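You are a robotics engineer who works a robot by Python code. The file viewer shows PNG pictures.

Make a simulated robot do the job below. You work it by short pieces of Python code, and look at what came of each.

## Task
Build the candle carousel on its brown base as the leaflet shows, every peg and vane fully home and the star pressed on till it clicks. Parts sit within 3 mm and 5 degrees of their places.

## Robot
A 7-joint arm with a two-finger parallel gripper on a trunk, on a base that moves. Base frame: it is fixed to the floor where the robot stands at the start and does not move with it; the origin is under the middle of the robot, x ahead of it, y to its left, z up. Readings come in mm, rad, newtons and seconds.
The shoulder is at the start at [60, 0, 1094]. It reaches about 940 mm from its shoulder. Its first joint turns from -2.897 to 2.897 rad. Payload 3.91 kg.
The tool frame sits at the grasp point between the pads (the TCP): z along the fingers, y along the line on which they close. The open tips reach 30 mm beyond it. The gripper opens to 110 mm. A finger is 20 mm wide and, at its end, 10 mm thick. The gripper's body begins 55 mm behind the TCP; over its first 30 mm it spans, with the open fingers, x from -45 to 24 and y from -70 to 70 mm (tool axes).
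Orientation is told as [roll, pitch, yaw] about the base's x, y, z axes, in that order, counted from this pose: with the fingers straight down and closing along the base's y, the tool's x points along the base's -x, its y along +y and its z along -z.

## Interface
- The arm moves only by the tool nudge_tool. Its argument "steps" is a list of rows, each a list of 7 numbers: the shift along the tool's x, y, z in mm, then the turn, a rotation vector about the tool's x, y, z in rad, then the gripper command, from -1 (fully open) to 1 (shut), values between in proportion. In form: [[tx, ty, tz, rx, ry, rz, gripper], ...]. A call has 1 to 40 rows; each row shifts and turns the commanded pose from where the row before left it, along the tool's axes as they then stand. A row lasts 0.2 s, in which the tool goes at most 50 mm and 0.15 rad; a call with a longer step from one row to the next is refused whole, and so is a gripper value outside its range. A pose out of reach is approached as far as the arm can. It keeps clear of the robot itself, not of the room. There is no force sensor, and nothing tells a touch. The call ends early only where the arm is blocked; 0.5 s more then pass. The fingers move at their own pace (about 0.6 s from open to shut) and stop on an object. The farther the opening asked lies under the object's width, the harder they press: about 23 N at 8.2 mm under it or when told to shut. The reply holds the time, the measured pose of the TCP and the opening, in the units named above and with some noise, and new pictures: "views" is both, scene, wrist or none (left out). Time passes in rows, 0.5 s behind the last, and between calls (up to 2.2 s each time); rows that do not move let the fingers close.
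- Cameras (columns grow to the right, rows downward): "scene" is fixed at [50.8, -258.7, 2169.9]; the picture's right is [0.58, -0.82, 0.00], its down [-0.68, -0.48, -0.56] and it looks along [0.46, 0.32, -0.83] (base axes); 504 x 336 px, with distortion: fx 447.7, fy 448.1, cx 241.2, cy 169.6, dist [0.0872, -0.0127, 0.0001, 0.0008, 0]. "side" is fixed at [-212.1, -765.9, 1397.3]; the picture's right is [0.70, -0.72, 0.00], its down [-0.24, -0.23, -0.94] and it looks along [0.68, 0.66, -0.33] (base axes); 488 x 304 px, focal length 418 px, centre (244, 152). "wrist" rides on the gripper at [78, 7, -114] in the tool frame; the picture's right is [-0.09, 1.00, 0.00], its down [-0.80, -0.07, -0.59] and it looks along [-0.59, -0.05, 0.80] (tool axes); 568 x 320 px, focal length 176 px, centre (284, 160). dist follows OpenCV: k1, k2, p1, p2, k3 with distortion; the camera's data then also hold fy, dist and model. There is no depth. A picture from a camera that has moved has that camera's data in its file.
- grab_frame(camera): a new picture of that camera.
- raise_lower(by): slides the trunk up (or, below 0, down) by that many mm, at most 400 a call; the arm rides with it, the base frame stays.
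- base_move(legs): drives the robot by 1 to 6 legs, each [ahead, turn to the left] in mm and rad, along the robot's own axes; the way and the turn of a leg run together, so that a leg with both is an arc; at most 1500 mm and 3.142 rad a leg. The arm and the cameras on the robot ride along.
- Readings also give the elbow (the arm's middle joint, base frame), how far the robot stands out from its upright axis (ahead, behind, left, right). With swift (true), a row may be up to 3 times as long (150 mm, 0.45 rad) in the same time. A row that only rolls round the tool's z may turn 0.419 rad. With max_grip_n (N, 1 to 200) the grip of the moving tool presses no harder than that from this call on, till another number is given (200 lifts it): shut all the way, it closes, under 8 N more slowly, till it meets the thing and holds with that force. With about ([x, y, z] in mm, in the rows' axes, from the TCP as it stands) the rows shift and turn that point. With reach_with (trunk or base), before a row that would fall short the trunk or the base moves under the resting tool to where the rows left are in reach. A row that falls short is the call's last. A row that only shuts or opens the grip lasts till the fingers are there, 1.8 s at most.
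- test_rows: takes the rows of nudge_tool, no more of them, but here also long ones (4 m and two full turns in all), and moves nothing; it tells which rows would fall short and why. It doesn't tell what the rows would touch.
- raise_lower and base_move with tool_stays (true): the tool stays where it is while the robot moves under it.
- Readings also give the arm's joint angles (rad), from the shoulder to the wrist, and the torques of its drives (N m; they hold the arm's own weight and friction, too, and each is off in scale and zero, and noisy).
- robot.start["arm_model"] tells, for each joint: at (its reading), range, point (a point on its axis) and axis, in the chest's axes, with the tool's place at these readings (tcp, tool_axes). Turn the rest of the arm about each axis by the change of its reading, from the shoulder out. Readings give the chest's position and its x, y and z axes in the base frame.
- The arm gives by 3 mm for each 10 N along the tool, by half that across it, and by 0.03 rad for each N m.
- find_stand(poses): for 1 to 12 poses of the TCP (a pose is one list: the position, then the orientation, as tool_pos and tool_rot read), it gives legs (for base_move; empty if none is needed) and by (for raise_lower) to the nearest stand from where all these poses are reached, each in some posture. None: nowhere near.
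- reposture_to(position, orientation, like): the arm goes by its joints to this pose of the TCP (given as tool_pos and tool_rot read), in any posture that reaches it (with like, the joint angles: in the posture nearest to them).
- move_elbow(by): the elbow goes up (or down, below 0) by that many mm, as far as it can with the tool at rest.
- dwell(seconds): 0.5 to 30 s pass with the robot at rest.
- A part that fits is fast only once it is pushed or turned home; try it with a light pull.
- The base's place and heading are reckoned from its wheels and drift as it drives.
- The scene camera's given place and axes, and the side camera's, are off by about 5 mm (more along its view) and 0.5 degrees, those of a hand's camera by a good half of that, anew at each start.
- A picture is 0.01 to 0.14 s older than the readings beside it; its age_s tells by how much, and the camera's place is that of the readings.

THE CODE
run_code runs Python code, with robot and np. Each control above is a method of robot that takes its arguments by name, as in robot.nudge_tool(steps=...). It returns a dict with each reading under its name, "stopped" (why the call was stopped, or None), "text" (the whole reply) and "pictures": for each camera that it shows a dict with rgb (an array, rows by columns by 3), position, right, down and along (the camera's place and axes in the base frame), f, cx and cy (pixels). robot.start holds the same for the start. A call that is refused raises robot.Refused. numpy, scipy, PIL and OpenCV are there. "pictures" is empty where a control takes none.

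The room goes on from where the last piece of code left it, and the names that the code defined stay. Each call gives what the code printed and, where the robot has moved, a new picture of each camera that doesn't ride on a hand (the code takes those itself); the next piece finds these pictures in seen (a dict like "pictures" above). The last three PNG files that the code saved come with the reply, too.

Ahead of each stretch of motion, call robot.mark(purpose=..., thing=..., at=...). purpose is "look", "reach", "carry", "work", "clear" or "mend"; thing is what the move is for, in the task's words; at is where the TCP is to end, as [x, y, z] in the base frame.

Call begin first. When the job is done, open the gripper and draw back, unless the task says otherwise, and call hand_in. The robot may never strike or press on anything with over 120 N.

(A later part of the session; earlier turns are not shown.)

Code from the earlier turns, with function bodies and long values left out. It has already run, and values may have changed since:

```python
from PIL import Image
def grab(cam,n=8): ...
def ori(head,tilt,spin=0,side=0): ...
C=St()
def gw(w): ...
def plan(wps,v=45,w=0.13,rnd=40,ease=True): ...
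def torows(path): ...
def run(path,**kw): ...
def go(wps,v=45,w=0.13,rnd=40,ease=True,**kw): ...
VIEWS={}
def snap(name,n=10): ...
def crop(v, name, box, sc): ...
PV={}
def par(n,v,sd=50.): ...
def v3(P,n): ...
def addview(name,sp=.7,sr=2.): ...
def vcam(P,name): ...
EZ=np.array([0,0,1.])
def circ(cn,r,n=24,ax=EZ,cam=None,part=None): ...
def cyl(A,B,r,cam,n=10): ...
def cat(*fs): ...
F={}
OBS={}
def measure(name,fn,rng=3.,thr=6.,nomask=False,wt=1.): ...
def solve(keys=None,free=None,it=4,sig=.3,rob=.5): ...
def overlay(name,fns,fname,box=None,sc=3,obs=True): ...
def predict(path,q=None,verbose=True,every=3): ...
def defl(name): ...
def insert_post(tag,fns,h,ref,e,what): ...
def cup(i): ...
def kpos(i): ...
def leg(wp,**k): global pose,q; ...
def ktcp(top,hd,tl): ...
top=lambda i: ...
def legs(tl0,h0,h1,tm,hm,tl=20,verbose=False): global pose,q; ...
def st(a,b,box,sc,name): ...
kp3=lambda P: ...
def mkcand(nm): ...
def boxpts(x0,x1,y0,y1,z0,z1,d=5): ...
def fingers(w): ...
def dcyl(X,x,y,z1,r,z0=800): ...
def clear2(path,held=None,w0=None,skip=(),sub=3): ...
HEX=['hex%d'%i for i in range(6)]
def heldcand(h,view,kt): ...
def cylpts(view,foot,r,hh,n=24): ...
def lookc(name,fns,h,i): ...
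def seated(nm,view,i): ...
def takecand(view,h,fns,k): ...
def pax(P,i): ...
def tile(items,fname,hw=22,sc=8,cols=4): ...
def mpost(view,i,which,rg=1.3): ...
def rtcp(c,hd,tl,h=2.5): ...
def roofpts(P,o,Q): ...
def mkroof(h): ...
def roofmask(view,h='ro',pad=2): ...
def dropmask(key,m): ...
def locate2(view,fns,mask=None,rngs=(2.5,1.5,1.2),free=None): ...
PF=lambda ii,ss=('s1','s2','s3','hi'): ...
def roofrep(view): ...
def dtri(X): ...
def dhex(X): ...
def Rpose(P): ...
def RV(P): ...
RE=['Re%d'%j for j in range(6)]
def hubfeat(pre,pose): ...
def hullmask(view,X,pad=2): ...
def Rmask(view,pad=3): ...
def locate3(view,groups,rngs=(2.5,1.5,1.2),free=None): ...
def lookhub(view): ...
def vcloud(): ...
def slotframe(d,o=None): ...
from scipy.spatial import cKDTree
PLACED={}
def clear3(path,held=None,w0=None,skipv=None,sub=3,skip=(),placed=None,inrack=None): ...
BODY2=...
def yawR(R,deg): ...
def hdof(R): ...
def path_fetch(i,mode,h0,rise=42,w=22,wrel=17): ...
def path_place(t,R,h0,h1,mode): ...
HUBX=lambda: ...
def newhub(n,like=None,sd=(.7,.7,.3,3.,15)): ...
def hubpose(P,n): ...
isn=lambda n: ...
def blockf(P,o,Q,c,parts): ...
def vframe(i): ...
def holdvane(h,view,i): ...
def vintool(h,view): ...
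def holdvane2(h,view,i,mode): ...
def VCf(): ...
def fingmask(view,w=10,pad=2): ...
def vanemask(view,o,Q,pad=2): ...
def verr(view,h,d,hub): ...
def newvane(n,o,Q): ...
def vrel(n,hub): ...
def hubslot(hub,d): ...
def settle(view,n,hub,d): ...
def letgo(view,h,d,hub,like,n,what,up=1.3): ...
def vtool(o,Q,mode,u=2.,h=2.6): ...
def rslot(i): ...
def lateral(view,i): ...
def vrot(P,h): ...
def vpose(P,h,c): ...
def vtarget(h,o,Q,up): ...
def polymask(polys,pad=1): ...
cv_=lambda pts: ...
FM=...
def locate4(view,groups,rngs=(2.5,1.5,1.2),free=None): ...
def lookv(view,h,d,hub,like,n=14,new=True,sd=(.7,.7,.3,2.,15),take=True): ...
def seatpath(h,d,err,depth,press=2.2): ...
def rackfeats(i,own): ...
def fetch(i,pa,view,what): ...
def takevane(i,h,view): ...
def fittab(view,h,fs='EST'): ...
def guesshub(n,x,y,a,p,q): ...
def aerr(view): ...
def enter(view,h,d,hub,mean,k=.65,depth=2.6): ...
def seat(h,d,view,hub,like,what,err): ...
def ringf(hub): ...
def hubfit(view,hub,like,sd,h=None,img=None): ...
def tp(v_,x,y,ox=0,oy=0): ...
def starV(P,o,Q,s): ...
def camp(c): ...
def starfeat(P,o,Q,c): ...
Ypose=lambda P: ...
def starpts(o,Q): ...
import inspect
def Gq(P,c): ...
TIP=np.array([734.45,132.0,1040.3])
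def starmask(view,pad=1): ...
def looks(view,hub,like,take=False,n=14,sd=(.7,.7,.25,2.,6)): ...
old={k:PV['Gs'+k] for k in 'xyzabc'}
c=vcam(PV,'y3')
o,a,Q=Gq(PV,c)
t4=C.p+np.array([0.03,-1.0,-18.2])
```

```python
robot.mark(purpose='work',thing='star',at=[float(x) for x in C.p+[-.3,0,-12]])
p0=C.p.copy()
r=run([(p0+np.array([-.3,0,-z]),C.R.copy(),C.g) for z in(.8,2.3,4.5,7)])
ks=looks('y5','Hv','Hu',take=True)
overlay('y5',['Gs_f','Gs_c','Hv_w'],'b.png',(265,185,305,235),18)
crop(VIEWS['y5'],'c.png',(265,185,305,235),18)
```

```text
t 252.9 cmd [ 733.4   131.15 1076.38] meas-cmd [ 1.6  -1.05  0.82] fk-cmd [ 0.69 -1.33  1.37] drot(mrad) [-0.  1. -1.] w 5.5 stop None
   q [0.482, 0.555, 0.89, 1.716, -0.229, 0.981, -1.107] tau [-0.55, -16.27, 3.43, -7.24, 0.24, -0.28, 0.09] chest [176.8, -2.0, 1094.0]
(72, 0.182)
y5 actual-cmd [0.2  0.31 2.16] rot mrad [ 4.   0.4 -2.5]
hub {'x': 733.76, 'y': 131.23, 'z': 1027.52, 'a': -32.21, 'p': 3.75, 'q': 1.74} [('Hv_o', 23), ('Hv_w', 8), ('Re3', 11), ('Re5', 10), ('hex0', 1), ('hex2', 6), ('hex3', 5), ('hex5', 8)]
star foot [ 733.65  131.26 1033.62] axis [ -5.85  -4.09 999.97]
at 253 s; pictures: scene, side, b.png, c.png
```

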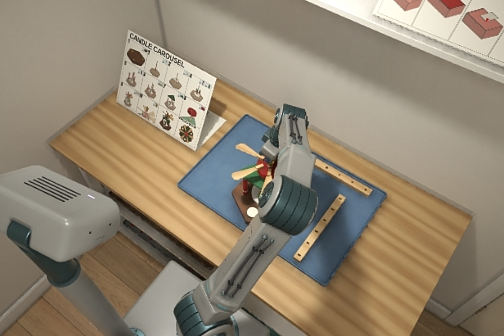

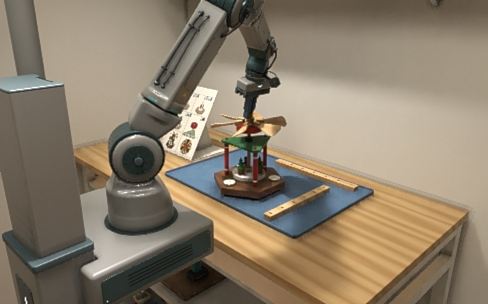

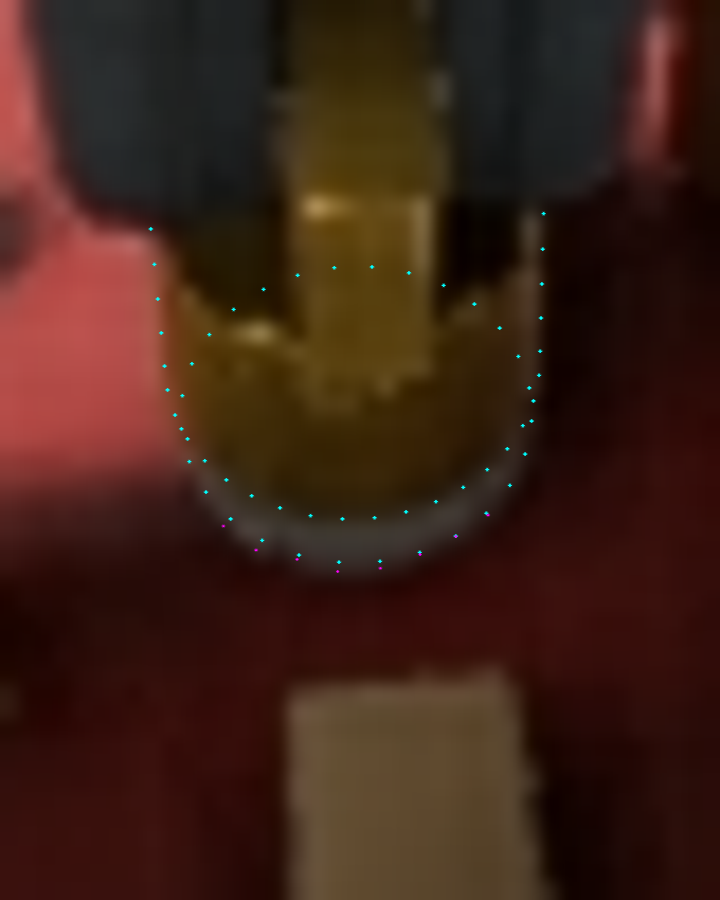

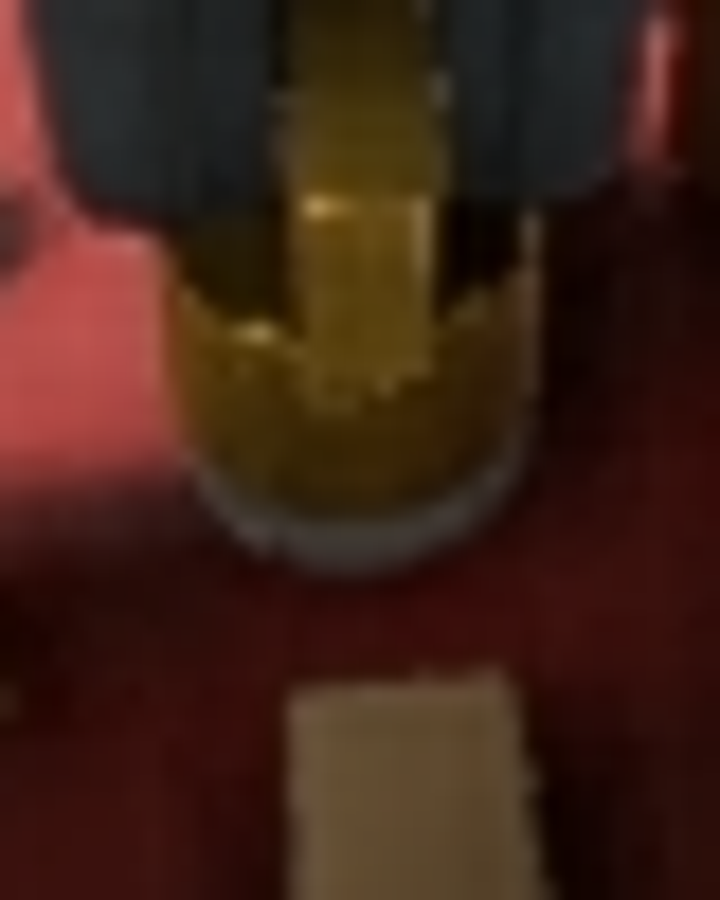

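```python
p0=C.p.copy()
r=run([(p0+np.array([.6*min(1,z/4),.9*min(1,z/4),-z]),C.R.copy(),C.g) for z in(1.5,3.5,5.5,7.3)])
ks=looks('y6','Hw','Hv',take=True)
overlay('y6',['Gs_f','Gs_c','Hw_w','Gs_s'],'b.png',(260,155,310,235),12)
crop(VIEWS['y6'],'c.png',(260,155,310,235),12)
```

```text
t 253.8 cmd [ 734.    132.05 1069.08] meas-cmd [ 2.3  -0.05  5.62] fk-cmd [-0.01 -0.12  6.51] drot(mrad) [-0. -1. -2.] w 5.5 stop None
   q [0.475, 0.56, 0.885, 1.716, -0.234, 0.974, -1.103] tau [-0.81, -12.98, 2.0, -5.07, -0.02, -0.13, 0.12] chest [175.5, -1.1, 1094.7]
(63, 0.175)
y6 actual-cmd [0.25 0.13 5.41] rot mrad [ 3.8 -1.4 -3.3]
hub {'x': 733.9, 'y': 131.37, 'z': 1027.64, 'a': -31.07, 'p': 8.3, 'q': 3.15} [('Hw_o', 23), ('Re3', 11), ('Re5', 9), ('hex0', 1), ('hex2', 6), ('hex3', 5), ('hex5', 8)]
star foot [ 734.38  131.97 1029.56] axis [ -7.73  -3.88 999.96]
at 254 s; pictures: scene, side, b.png, c.png
```

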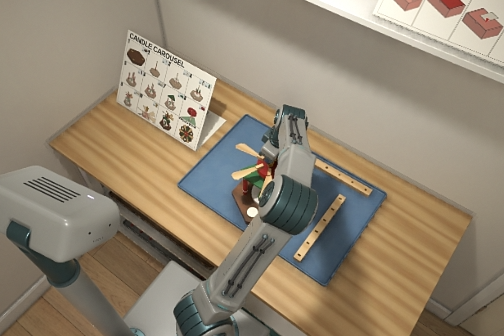

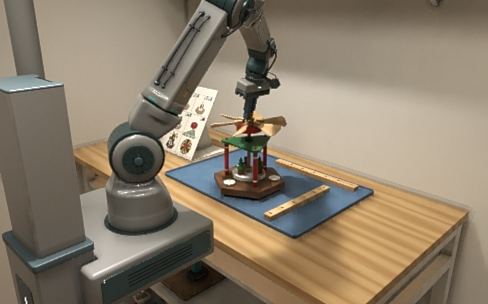

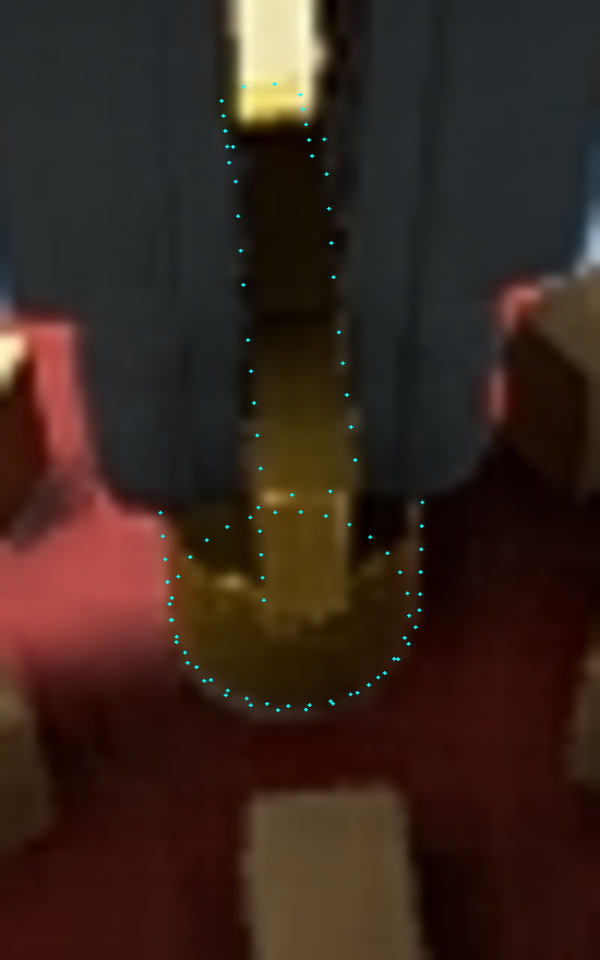

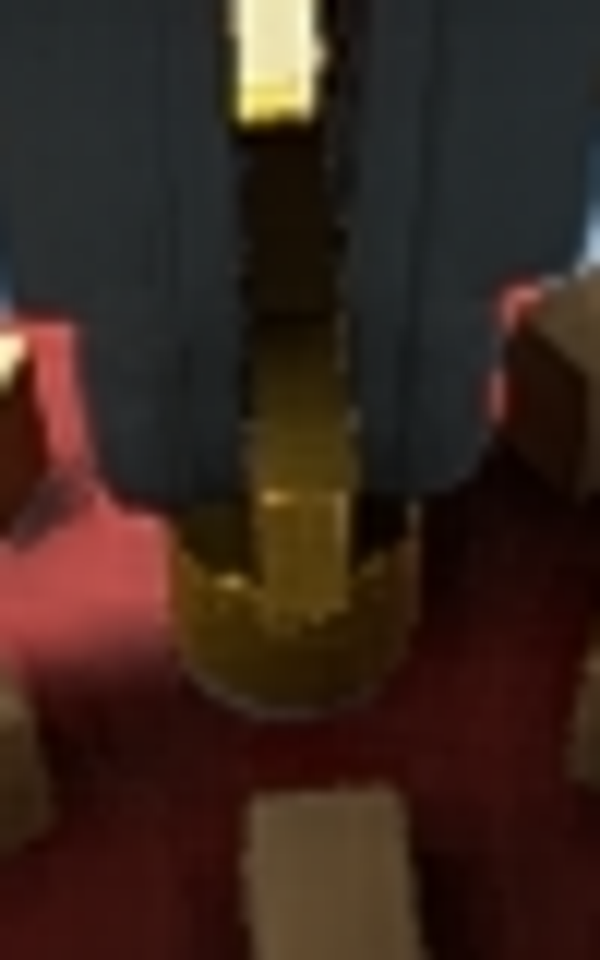

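```python
p0=C.p.copy()
r=run([(p0+np.array([0,0,-z]),C.R.copy(),C.g) for z in(1.5,3.3,5)])
ks=looks('y7','Hx','Hw',take=True)
def side(views,box,sc,fn):
    ims=[Image.fromarray(VIEWS[v]['rgb'][::-1,::-1].copy()).crop(box) for v in views]
    ims=[Image.fromarray((255*(np.asarray(i.resize((i.width*sc,i.height*sc),Image.BICUBIC))/255.)**.65).astype(np.uint8)) for i in ims]
    W=Image.new('RGB',(sum(i.width for i in ims),ims[0].height))
    for j,i in enumerate(ims): W.paste(i,(j*i.width,0))
    W.save(fn)
side(['y5','y6','y7'],(264,155,304,235),11,'a.png')
```

```text
t 254.5 cmd [ 734.    132.05 1064.08] meas-cmd [ 1.9  -0.15 10.52] fk-cmd [ 2.11 -0.64 10.47] drot(mrad) [ 3. -3. -2.] w 5.5 stop None
   q [0.475, 0.56, 0.883, 1.717, -0.236, 0.969, -1.105] tau [0.07, -9.45, 0.12, -0.72, -0.37, -0.04, 0.04] chest [176.7, -0.9, 1094.3]
(61, 0.162)
y7 actual-cmd [ 0.13  0.3  10.14] rot mrad [ 3.1 -3.5 -3.6]
hub {'x': 733.77, 'y': 131.37, 'z': 1027.73, 'a': -31.12, 'p': 11.56, 'q': 2.15} [('Hx_o', 21), ('Re3', 12), ('Re5', 9), ('hex0', 1), ('hex2', 5), ('hex3', 5), ('hex5', 8)]
star foot [ 734.35  132.11 1029.3 ] axis [ -9.8   -3.2  999.95]
at 255 s; pictures: scene, side, a.png
```

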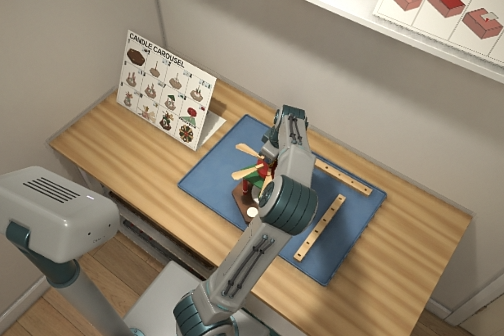

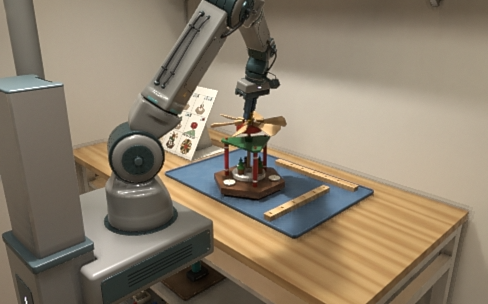

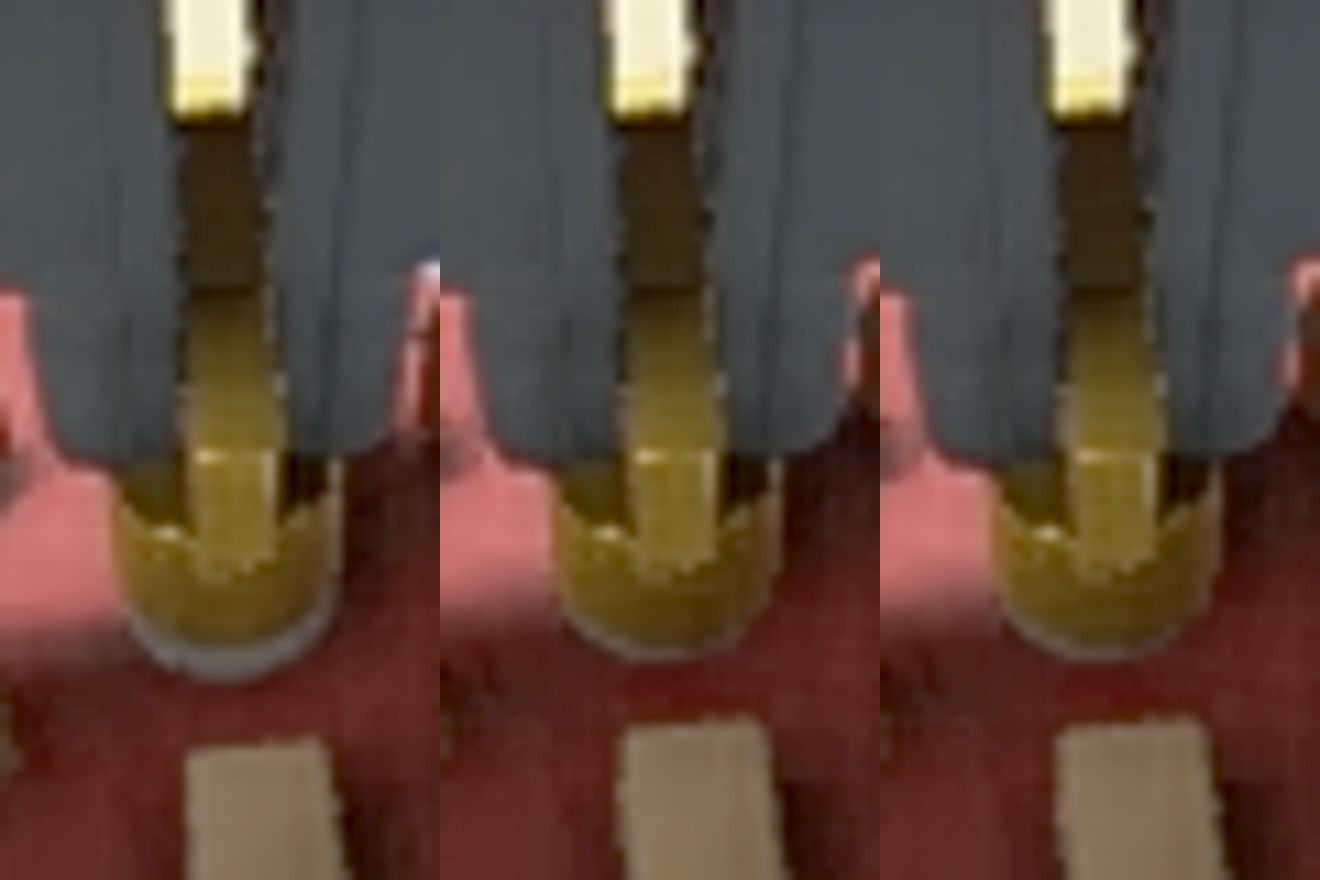

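```python
p0=C.p.copy()
r=run([(p0+np.array([0,0,-z]),C.R.copy(),C.g) for z in(1.5,3,4.2)])
ks=looks('y8','Hy','Hx',take=True)
side(['y6','y7','y8'],(264,155,304,235),11,'a.png')
```

```text
t 255.2 cmd [ 734.    132.05 1059.88] meas-cmd [ 1.8  -0.05 14.42] fk-cmd [ 2.04 -0.26 14.05] drot(mrad) [ 2. -5. -3.] w 5.5 stop None
   q [0.475, 0.562, 0.883, 1.717, -0.236, 0.967, -1.105] tau [-0.84, -4.98, -1.63, 1.3, -0.8, 0.05, 0.07] chest [176.3, -0.7, 1094.4]
(61, 0.188)
y8 actual-cmd [ 0.16  0.52 13.97] rot mrad [ 3.2 -4.8 -4.1]
hub {'x': 733.76, 'y': 131.48, 'z': 1027.84, 'a': -31.46, 'p': 15.63, 'q': 1.34} [('Hy_o', 21), ('Re3', 12), ('Re5', 9), ('hex0', 1), ('hex2', 5), ('hex3', 5), ('hex5', 8)]
star foot [ 734.44  132.34 1028.93] axis [-11.12  -3.33 999.93]
at 255 s; pictures: scene, side, a.png
```

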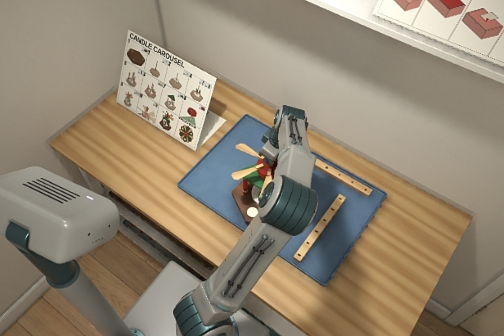

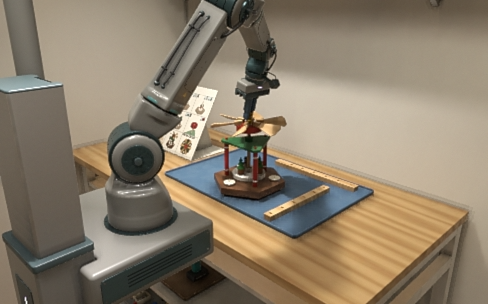

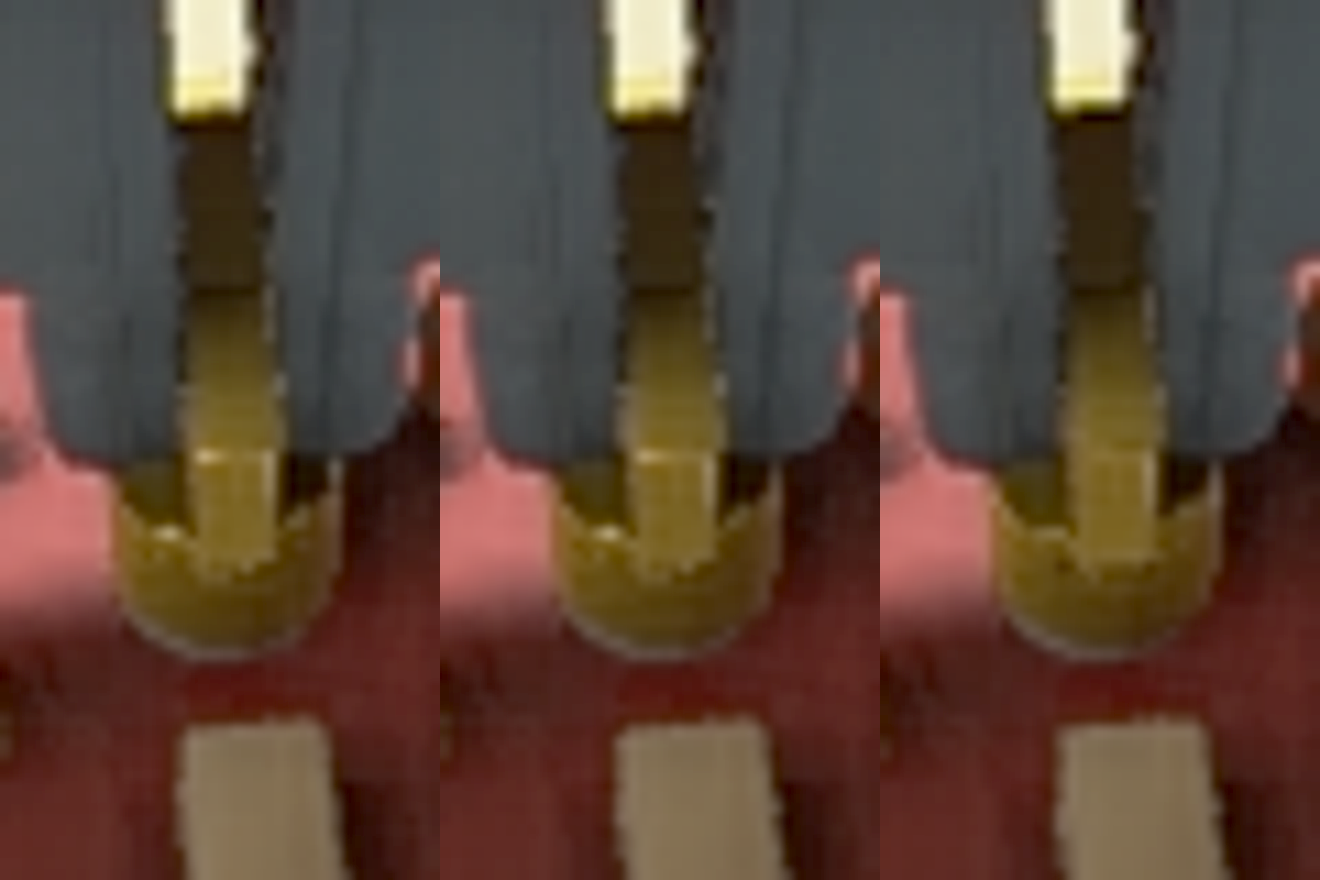

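```python
p0=C.p.copy()
r=run([(np.array([p0[0]-.1,p0[1],z]),C.R.copy(),C.g) for z in(1064,1069,1073,1075,1076.5)])
ks=looks('y9','Hz','Hy',take=True,sd=(.7,.7,3,2.,6))
side(['y5','y8','y9'],(264,155,304,235),11,'a.png')
side(['y8','y9'],(200,160,370,320),4,'b.png')
```

```text
t 256.7 cmd [ 733.9   132.05 1076.5 ] meas-cmd [2.1  0.05 1.7 ] fk-cmd [2.27 0.11 1.75] drot(mrad) [ 1.  2. -1.] w 5.5 stop None
   q [0.476, 0.555, 0.885, 1.71, -0.229, 0.983, -1.107] tau [-0.49, -17.64, 4.07, -7.93, 0.49, -0.17, 0.08] chest [177.3, -0.2, 1093.6]
(52, 0.196)
y9 actual-cmd [1.06 0.42 1.76] rot mrad [ 3.1  1.  -2.2]
hub {'x': 732.09, 'y': 131.92, 'z': 1024.83, 'a': -31.7, 'p': 17.21, 'q': 1.23} [('Hz_o', 11), ('Re3', 11), ('Re5', 10), ('hex0', 1), ('hex2', 6), ('hex3', 5), ('hex5', 8)]
star foot [ 734.99  132.24 1033.34] axis [ -5.34  -3.21 999.98]
at 257 s; pictures: scene, side, a.png, b.png
```

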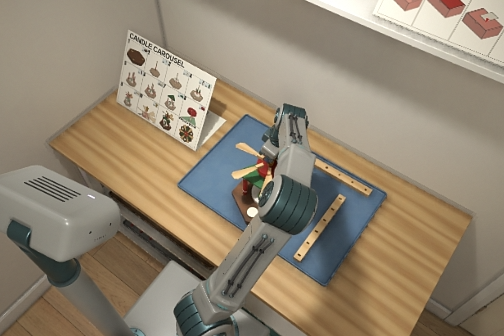

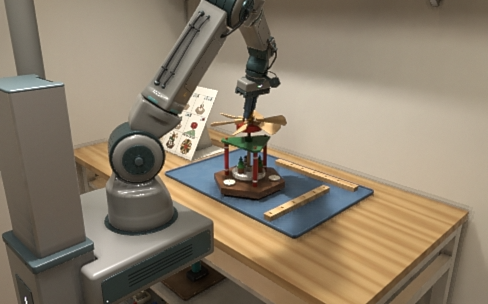

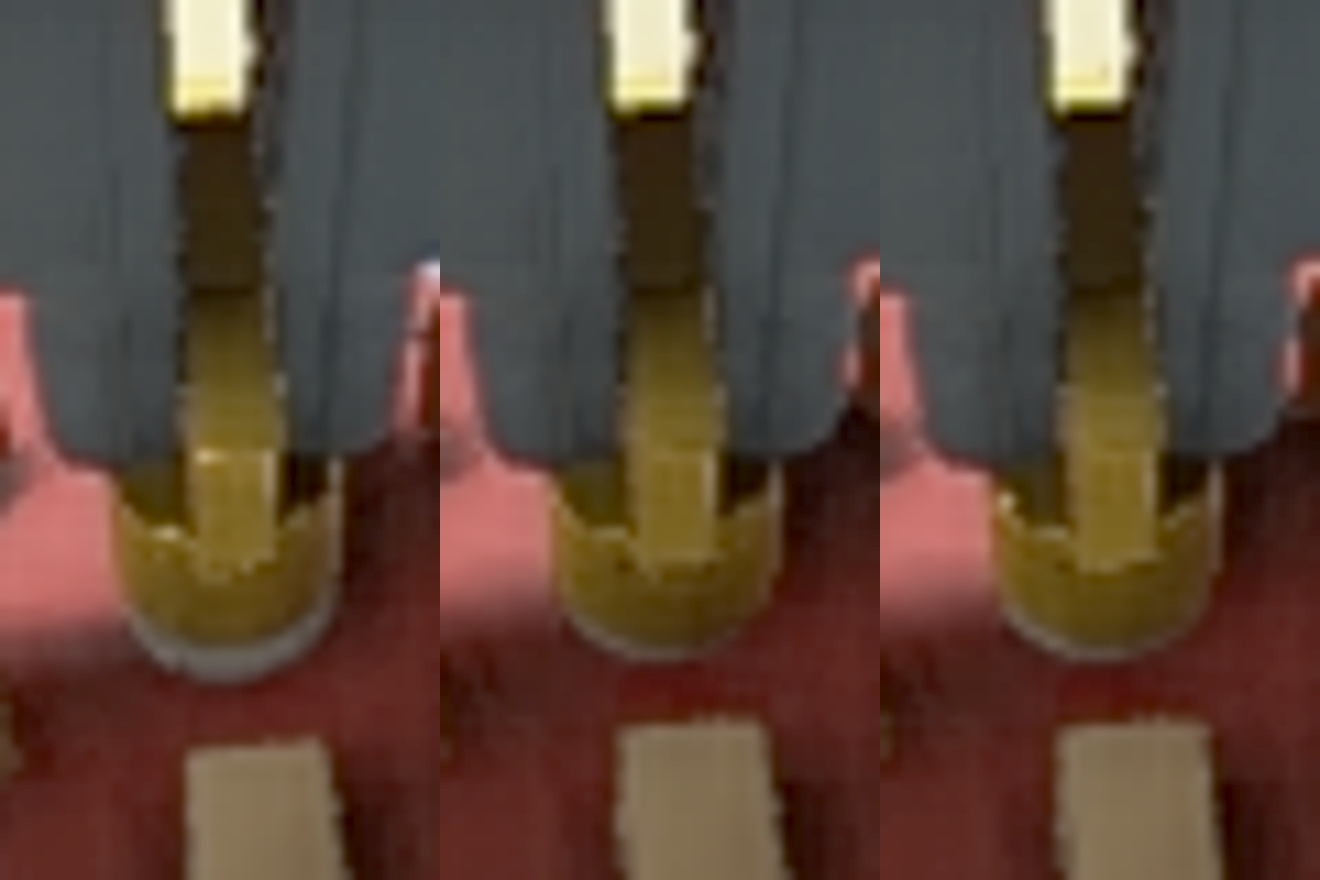

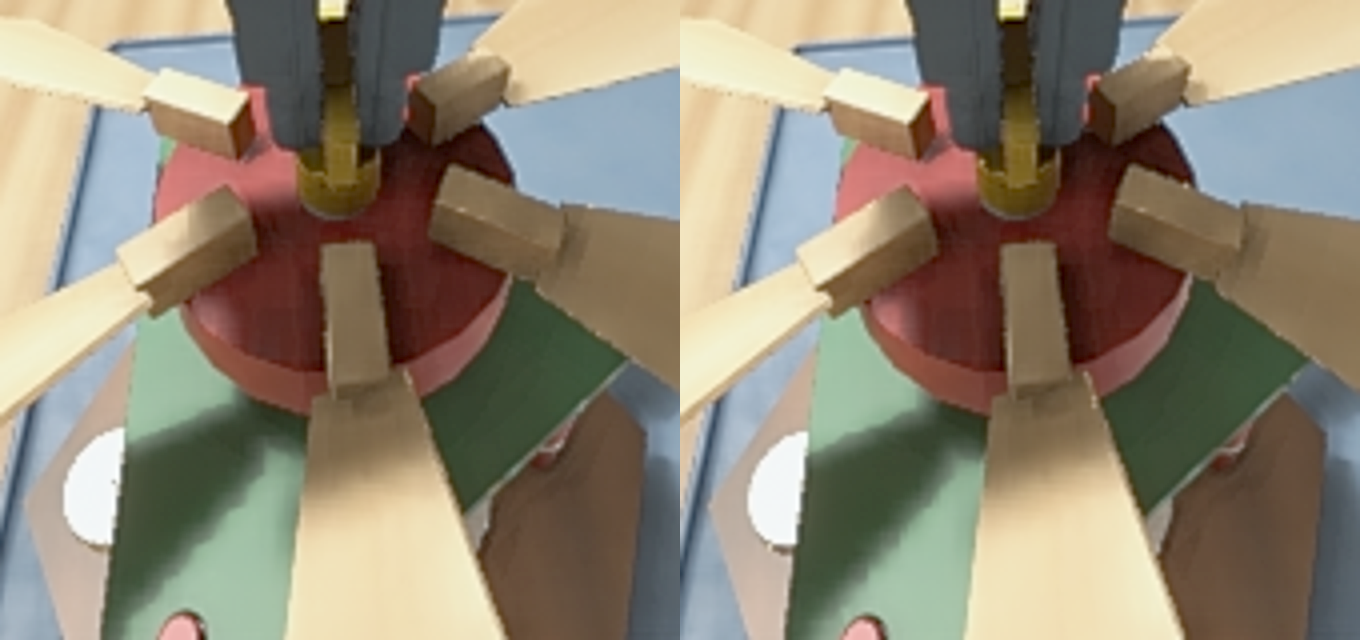

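```python
p0=C.p.copy()
r=run([(np.array([p0[0]-dx,p0[1],z]),C.R.copy(),C.g) for dx,z in((.15,1075),(.3,1072.8),(.3,1071))])
ks=looks('ya','Ia','Hw',take=True)
side(['y8','y9','ya'],(200,160,370,320),3,'b.png')
```

```text
t 257.5 cmd [ 733.6   132.05 1071.  ] meas-cmd [ 1.5  -1.55  3.6 ] fk-cmd [1.4  0.3  3.01] drot(mrad) [3. 1. 1.] w 5.5 stop None
   q [0.476, 0.559, 0.883, 1.719, -0.23, 0.97, -1.107] tau [0.36, -15.57, 3.13, -5.67, 0.24, -0.19, -0.02] chest [176.8, -0.3, 1093.8]
(62, 0.175)
ya actual-cmd [0.25 0.08 3.4 ] rot mrad [ 4.4 -2.1 -3.4]
hub {'x': 733.57, 'y': 131.37, 'z': 1027.73, 'a': -31.21, 'p': 11.29, 'q': 2.98} [('Ia_o', 21), ('Re3', 11), ('Re5', 10), ('hex0', 1), ('hex2', 6), ('hex3', 5), ('hex5', 8)]
star foot [ 734.01  131.96 1029.49] axis [ -8.45  -4.56 999.95]
at 258 s; pictures: scene, side, b.png
```

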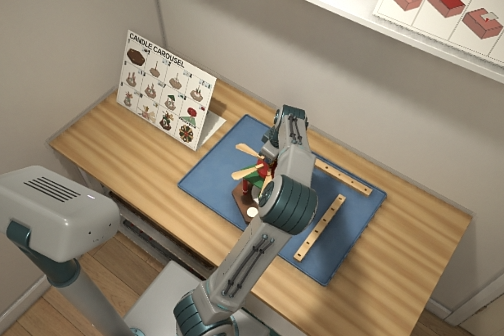

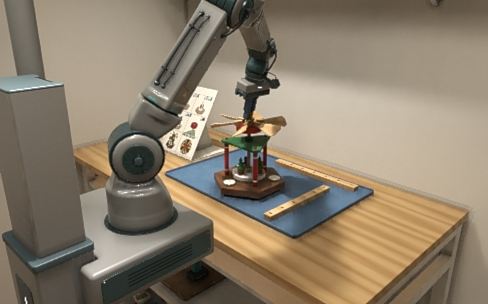

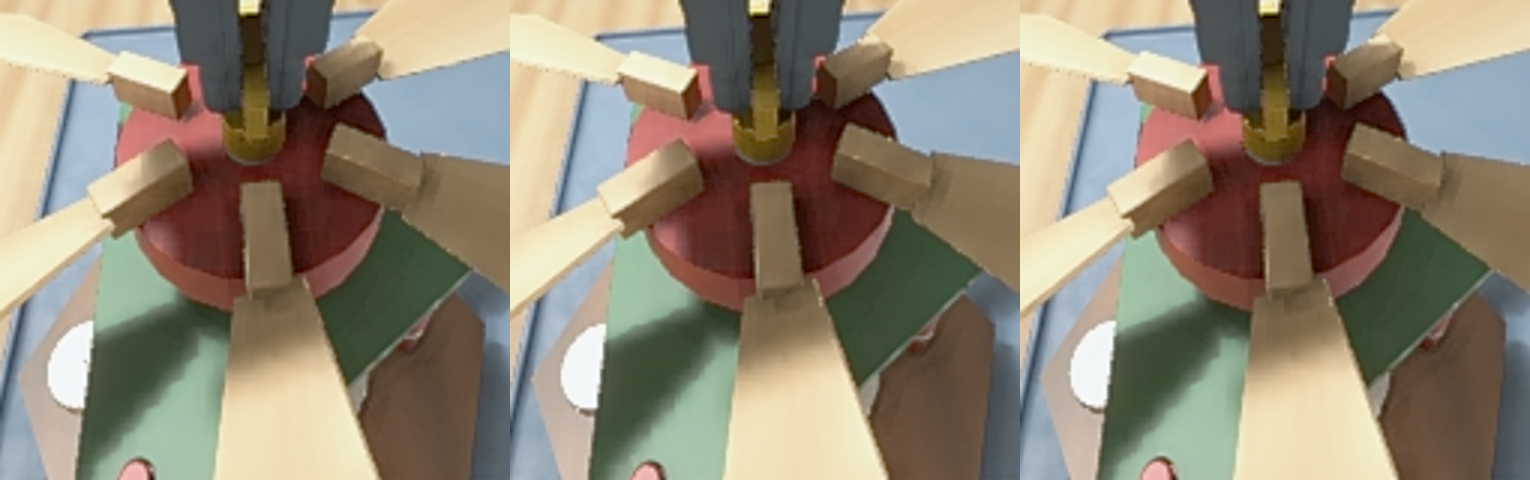

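```python
Re_=ori(80,38);te=np.array([690.,-90,1090])
pc=[(C.p+EZ*.8,C.R.copy(),gw(26))]
p_save=(C.p.copy(),C.R.copy(),C.g)
C.p,C.g=pc[0][0].copy(),pc[0][2]
pc+=plan([(C.p+np.array([0,-8,52]),None,26),((722,40,1142),ori(85,22),50),(te,Re_,50)],v=[20,40,40],rnd=[18,40,0])
C.p,C.R,C.g=p_save
for p,R,g in pc: print(p.round(1), (R[:,2]).round(2), round((1-g)*55,1))
clear3(pc,skip=('star',))
c=vcam(PV,'ya');o,a,Q=Gq(PV,c);SO,SQ=o,Q
V=np.array(starV(PV,o,Q,1)+starV(PV,o,Q,-1));ce=o+Q[:,2]*PV['yc']
SX=np.vstack([ce+(V-ce)*t for t in(.3,.6,.8,1)]+[starpts(o,Q)]);tr=cKDTree(SX)
print([round(float(min(tr.query(p+fingers((1-g)*55)@R.T)[0].min(),tr.query(p+BODY2@R.T)[0].min())),1) for p,R,g in pc])
print(robot.test_rows(steps=torows(pc))['text'][:300])
cam=te+Re_@np.array([78,7,-114]);al=Re_@np.array([-.59,-.05,.8]);dn=Re_@np.array([-.8,-.07,-.59]);rt=Re_@np.array([-.09,1,0])
for nm,X in dict(star=(734,132,1078),hub=(734,132,1028),roof=(734,132,970),disc=(734,132,860),base=(734,30,810),vane=(730,10,1060)).items():
    d=np.array(X)-cam;print(nm,round(568-(284+176*d@rt/(d@al))),round(320-(160+176*d@dn/(d@al))),round(np.linalg.norm(d)))
```

```text
[ 733.6  132.1 1071.8] [ 0.01  0.24 -0.97] 26.0
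[ 733.6  130.8 1080.1] [ 0.01  0.24 -0.97] 26.0
[ 733.6  128.  1098.4] [ 0.01  0.24 -0.97] 26.0
[ 733.3  123.3 1116.3] [ 0.01  0.24 -0.97] 26.0
[ 729.7   95.7 1129.9] [ 0.02  0.29 -0.96] 50.0
[ 724.5   59.5 1136.5] [ 0.03  0.34 -0.94] 50.0
[ 717.6   23.2 1133.6] [ 0.04  0.41 -0.91] 50.0
[ 709.5  -10.9 1121.6] [ 0.06  0.47 -0.88] 50.0
[ 701.2  -44.6 1108.2] [ 0.08  0.53 -0.84] 50.0
[ 692.9  -78.2 1094.7] [ 0.1   0.59 -0.8 ] 50.0
[ 690.  -90. 1090.] [ 0.11  0.61 -0.79] 50.0
  clear {'fing/slot148': 1.2, 'fing/slot28': 1.9, 'fing/slot-32': 4.0, 'fing/slot-152': 4.3, 'fing/spindle': 6.1, 'fing/slot88': 9.7, 'fing/hub': 12.2, 'fing/slot-92': 20.7}
[3.4, 6.9, 10.1, 13.2, 37.0, 60.6, 84.6, 109.8, 139.0, 170.6, 182.1]
every row is in reach
star 279 138 362
hub 280 161 373
roof 282 187 393
disc 285 229 450
base 299 285 413
vane 296 162 249
at 258 s; pictures: scene, side
```

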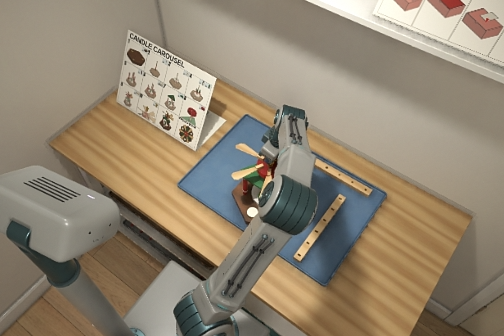

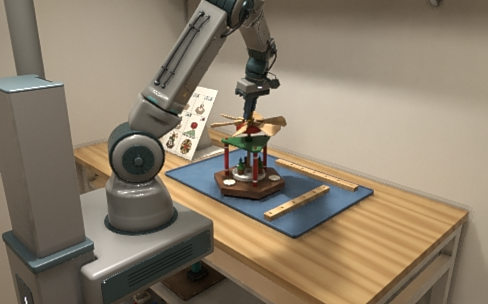

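```python
Re_=ori(80,46);te=np.array([692.,-75,1110])
pc=[(C.p+EZ*.8,C.R.copy(),gw(16))]
p_save=(C.p.copy(),C.R.copy(),C.g)
C.p,C.g=pc[0][0].copy(),pc[0][2]
pc+=plan([(C.p+np.array([0,-8,52]),None,16),((722,40,1142),ori(85,26),70),(te,Re_,70)],v=[20,40,40],rnd=[18,40,0])
C.p,C.R,C.g=p_save
for p,R,g in pc: print(p.round(1), (R[:,2]).round(2), round((1-g)*55,1))
clear3(pc,skip=('star',))
print([round(float(min(tr.query(p+fingers((1-g)*55)@R.T)[0].min(),tr.query(p+BODY2@R.T)[0].min())),1) for p,R,g in pc])
print(robot.test_rows(steps=torows(pc))['text'][:300])
cam=te+Re_@np.array([78,7,-114]);al=Re_@np.array([-.59,-.05,.8]);dn=Re_@np.array([-.8,-.07,-.59]);rt=Re_@np.array([-.09,1,0])
for nm,X in dict(star=(734,132,1078),hub=(734,132,1028),roof=(734,132,970),disc=(734,132,860),base=(734,30,810),vane=(730,10,1060)).items():
    d=np.array(X)-cam;print(nm,round(568-(284+176*d@rt/(d@al))),round(320-(160+176*d@dn/(d@al))),round(np.linalg.norm(d)))
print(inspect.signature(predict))
try: predict(pc)
except Exception as e: print(e)
```

```text
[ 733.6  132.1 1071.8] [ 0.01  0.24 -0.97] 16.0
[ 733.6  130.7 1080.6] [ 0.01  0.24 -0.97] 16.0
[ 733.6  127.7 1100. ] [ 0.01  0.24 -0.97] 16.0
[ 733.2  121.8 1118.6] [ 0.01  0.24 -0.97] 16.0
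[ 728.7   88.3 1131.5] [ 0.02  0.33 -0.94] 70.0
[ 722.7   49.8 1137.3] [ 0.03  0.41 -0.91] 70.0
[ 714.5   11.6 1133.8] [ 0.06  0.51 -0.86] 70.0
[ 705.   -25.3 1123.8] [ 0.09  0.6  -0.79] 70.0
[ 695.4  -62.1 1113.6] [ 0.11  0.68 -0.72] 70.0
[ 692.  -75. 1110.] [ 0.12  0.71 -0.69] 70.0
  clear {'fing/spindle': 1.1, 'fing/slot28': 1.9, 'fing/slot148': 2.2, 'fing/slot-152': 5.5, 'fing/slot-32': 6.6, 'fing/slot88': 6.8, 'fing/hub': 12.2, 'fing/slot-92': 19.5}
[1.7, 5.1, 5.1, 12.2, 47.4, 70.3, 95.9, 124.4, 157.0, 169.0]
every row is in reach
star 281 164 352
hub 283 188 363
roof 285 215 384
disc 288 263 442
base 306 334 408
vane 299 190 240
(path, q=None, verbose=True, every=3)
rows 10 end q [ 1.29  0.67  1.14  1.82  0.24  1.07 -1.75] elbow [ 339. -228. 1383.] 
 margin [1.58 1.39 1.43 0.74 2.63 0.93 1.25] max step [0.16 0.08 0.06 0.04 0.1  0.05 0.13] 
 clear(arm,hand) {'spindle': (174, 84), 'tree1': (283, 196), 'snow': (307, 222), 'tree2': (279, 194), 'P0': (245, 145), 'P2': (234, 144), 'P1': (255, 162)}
at 258 s; pictures: scene, side
```

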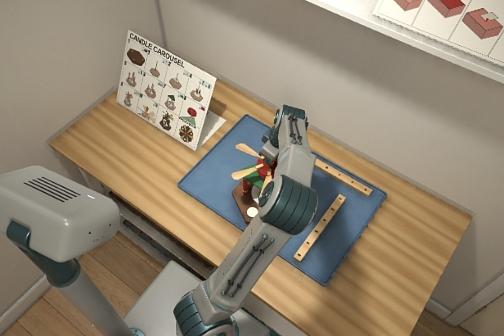

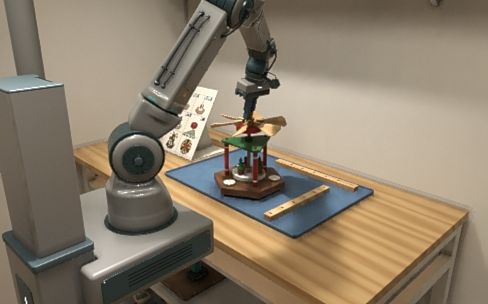

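```python
robot.mark(purpose='clear',thing='star',at=[float(x) for x in te])
r=run(pc)
v=snap('yz',20);addview('yz',1.5,3)
crop(v,'a.png',(184,135,394,320),5)
sc_=grab('scene',16);sd_=grab('side',16)
Image.fromarray(sc_['rgb']).crop((215,115,335,245)).resize((960,1040),Image.BICUBIC).save('b.png')
Image.fromarray(sd_['rgb']).crop((200,95,305,210)).resize((945,1035),Image.BICUBIC).save('c.png')
```

```text
t 260.2 cmd [ 692.  -75. 1110.] meas-cmd [ 0.2 -0.8  1.4] fk-cmd [ 0.97 -0.76  2.84] drot(mrad) [ 3.  4. -2.] w 70.0 stop None
   q [1.288, 0.674, 1.143, 1.815, 0.229, 1.072, -1.737] tau [-0.6, -15.84, 5.15, -6.47, 0.79, 0.04, 0.1] chest [177.2, -0.3, 1095.3]
at 260 s; pictures: scene, side, a.png, b.png, c.png
```

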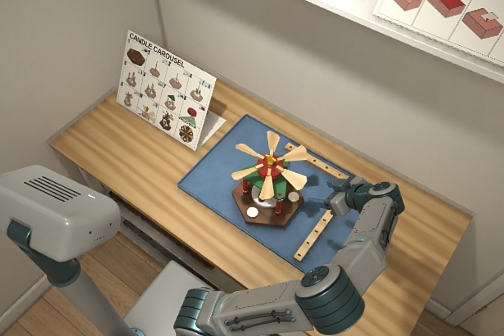

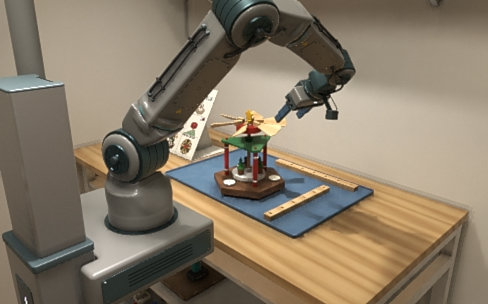

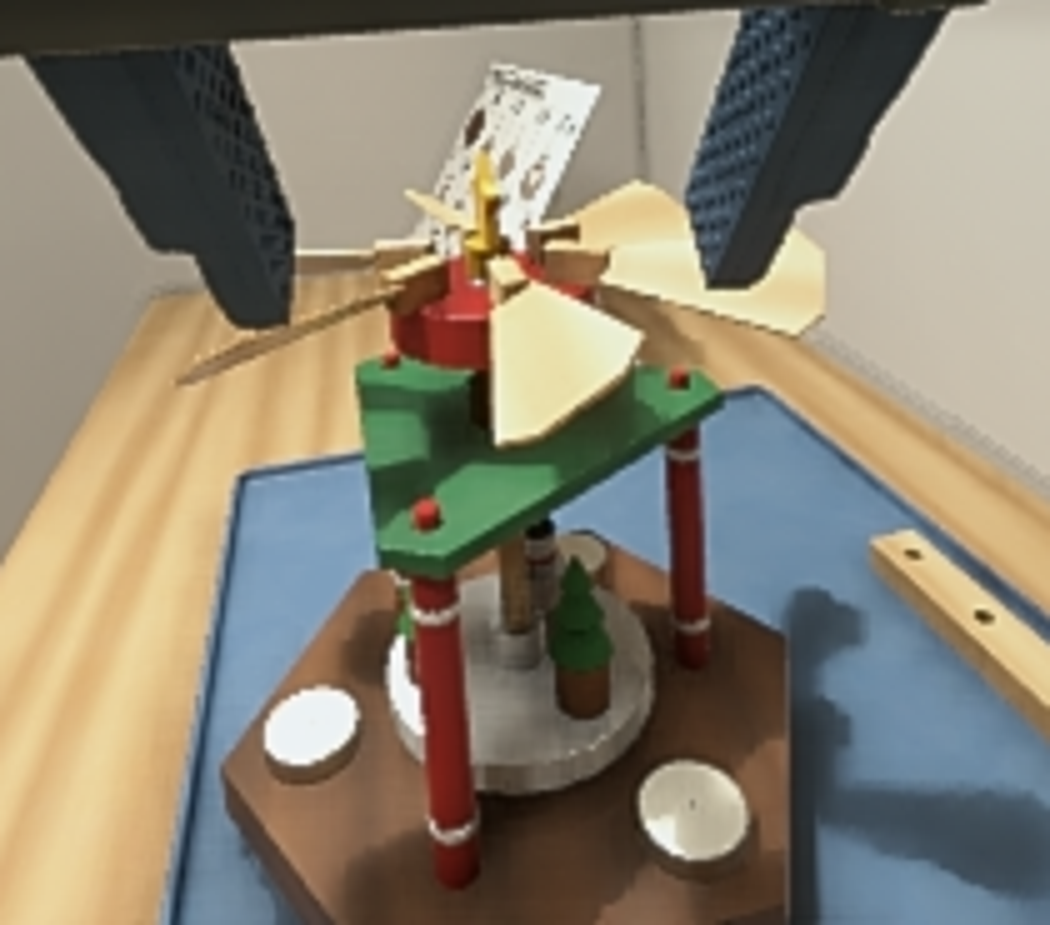

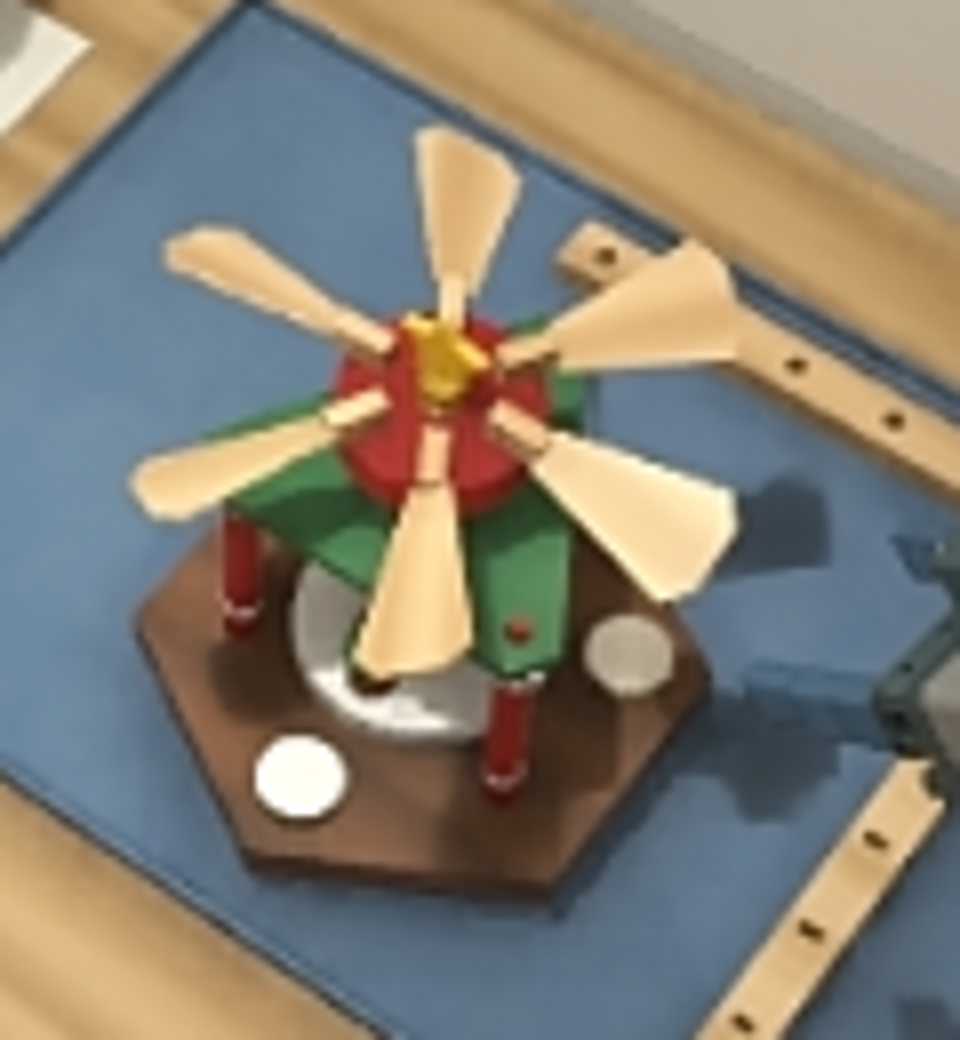

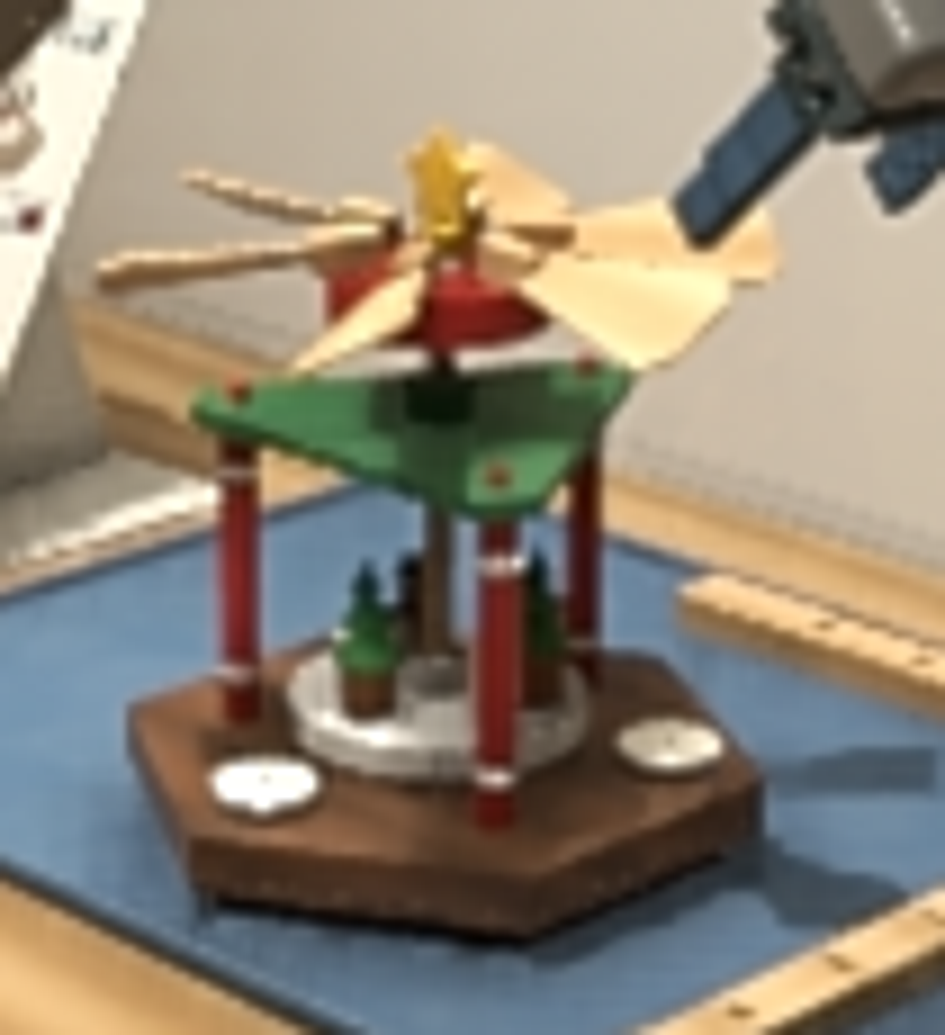

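```python
v='yz'
m0=fingmask(v,70,2)
for dd,(o,Q) in PLACED.items():
    a_,b_=vanemask(v,o,Q,2);m0=m0|a_|b_
mh=m0|hullmask(v,HUBX(),3)
PF=[f%i for i in range(3) for f in('P%dlo','P%dhi')]
ks=locate4(v,[(RE,mh,True),(HEX,mh|Rmask(v),True)])
F['fin_star']=lambda P,c:cat(starfeat(P,SO,SQ,c),circ(SO,P['ys'],12,EZ,c,(-80,80)))
print([k for k in F if k.startswith('W')][:30])
overlay(v,RE+HEX+['fin_star','Hw_o','eout','ebot'],'a.png',(215,150,355,320),6)
```

```text
(115, 0.206)
yz actual-cmd [0.18 0.89 1.87] rot mrad [ 4.8  6.1 -2.6]
['Wa_t', 'Wa_b', 'Wa_e', 'Wa_i', 'Wb_t', 'Wb_b', 'Wb_e', 'Wb_i', 'Wc_t', 'Wc_b', 'Wc_e', 'Wc_i', 'Wd_t', 'Wd_b', 'Wd_e', 'Wd_i', 'We_t', 'We_b', 'We_e', 'We_i', 'Wf_t', 'Wf_b', 'Wf_e', 'Wf_i']
at 260 s; pictures: a.png
```

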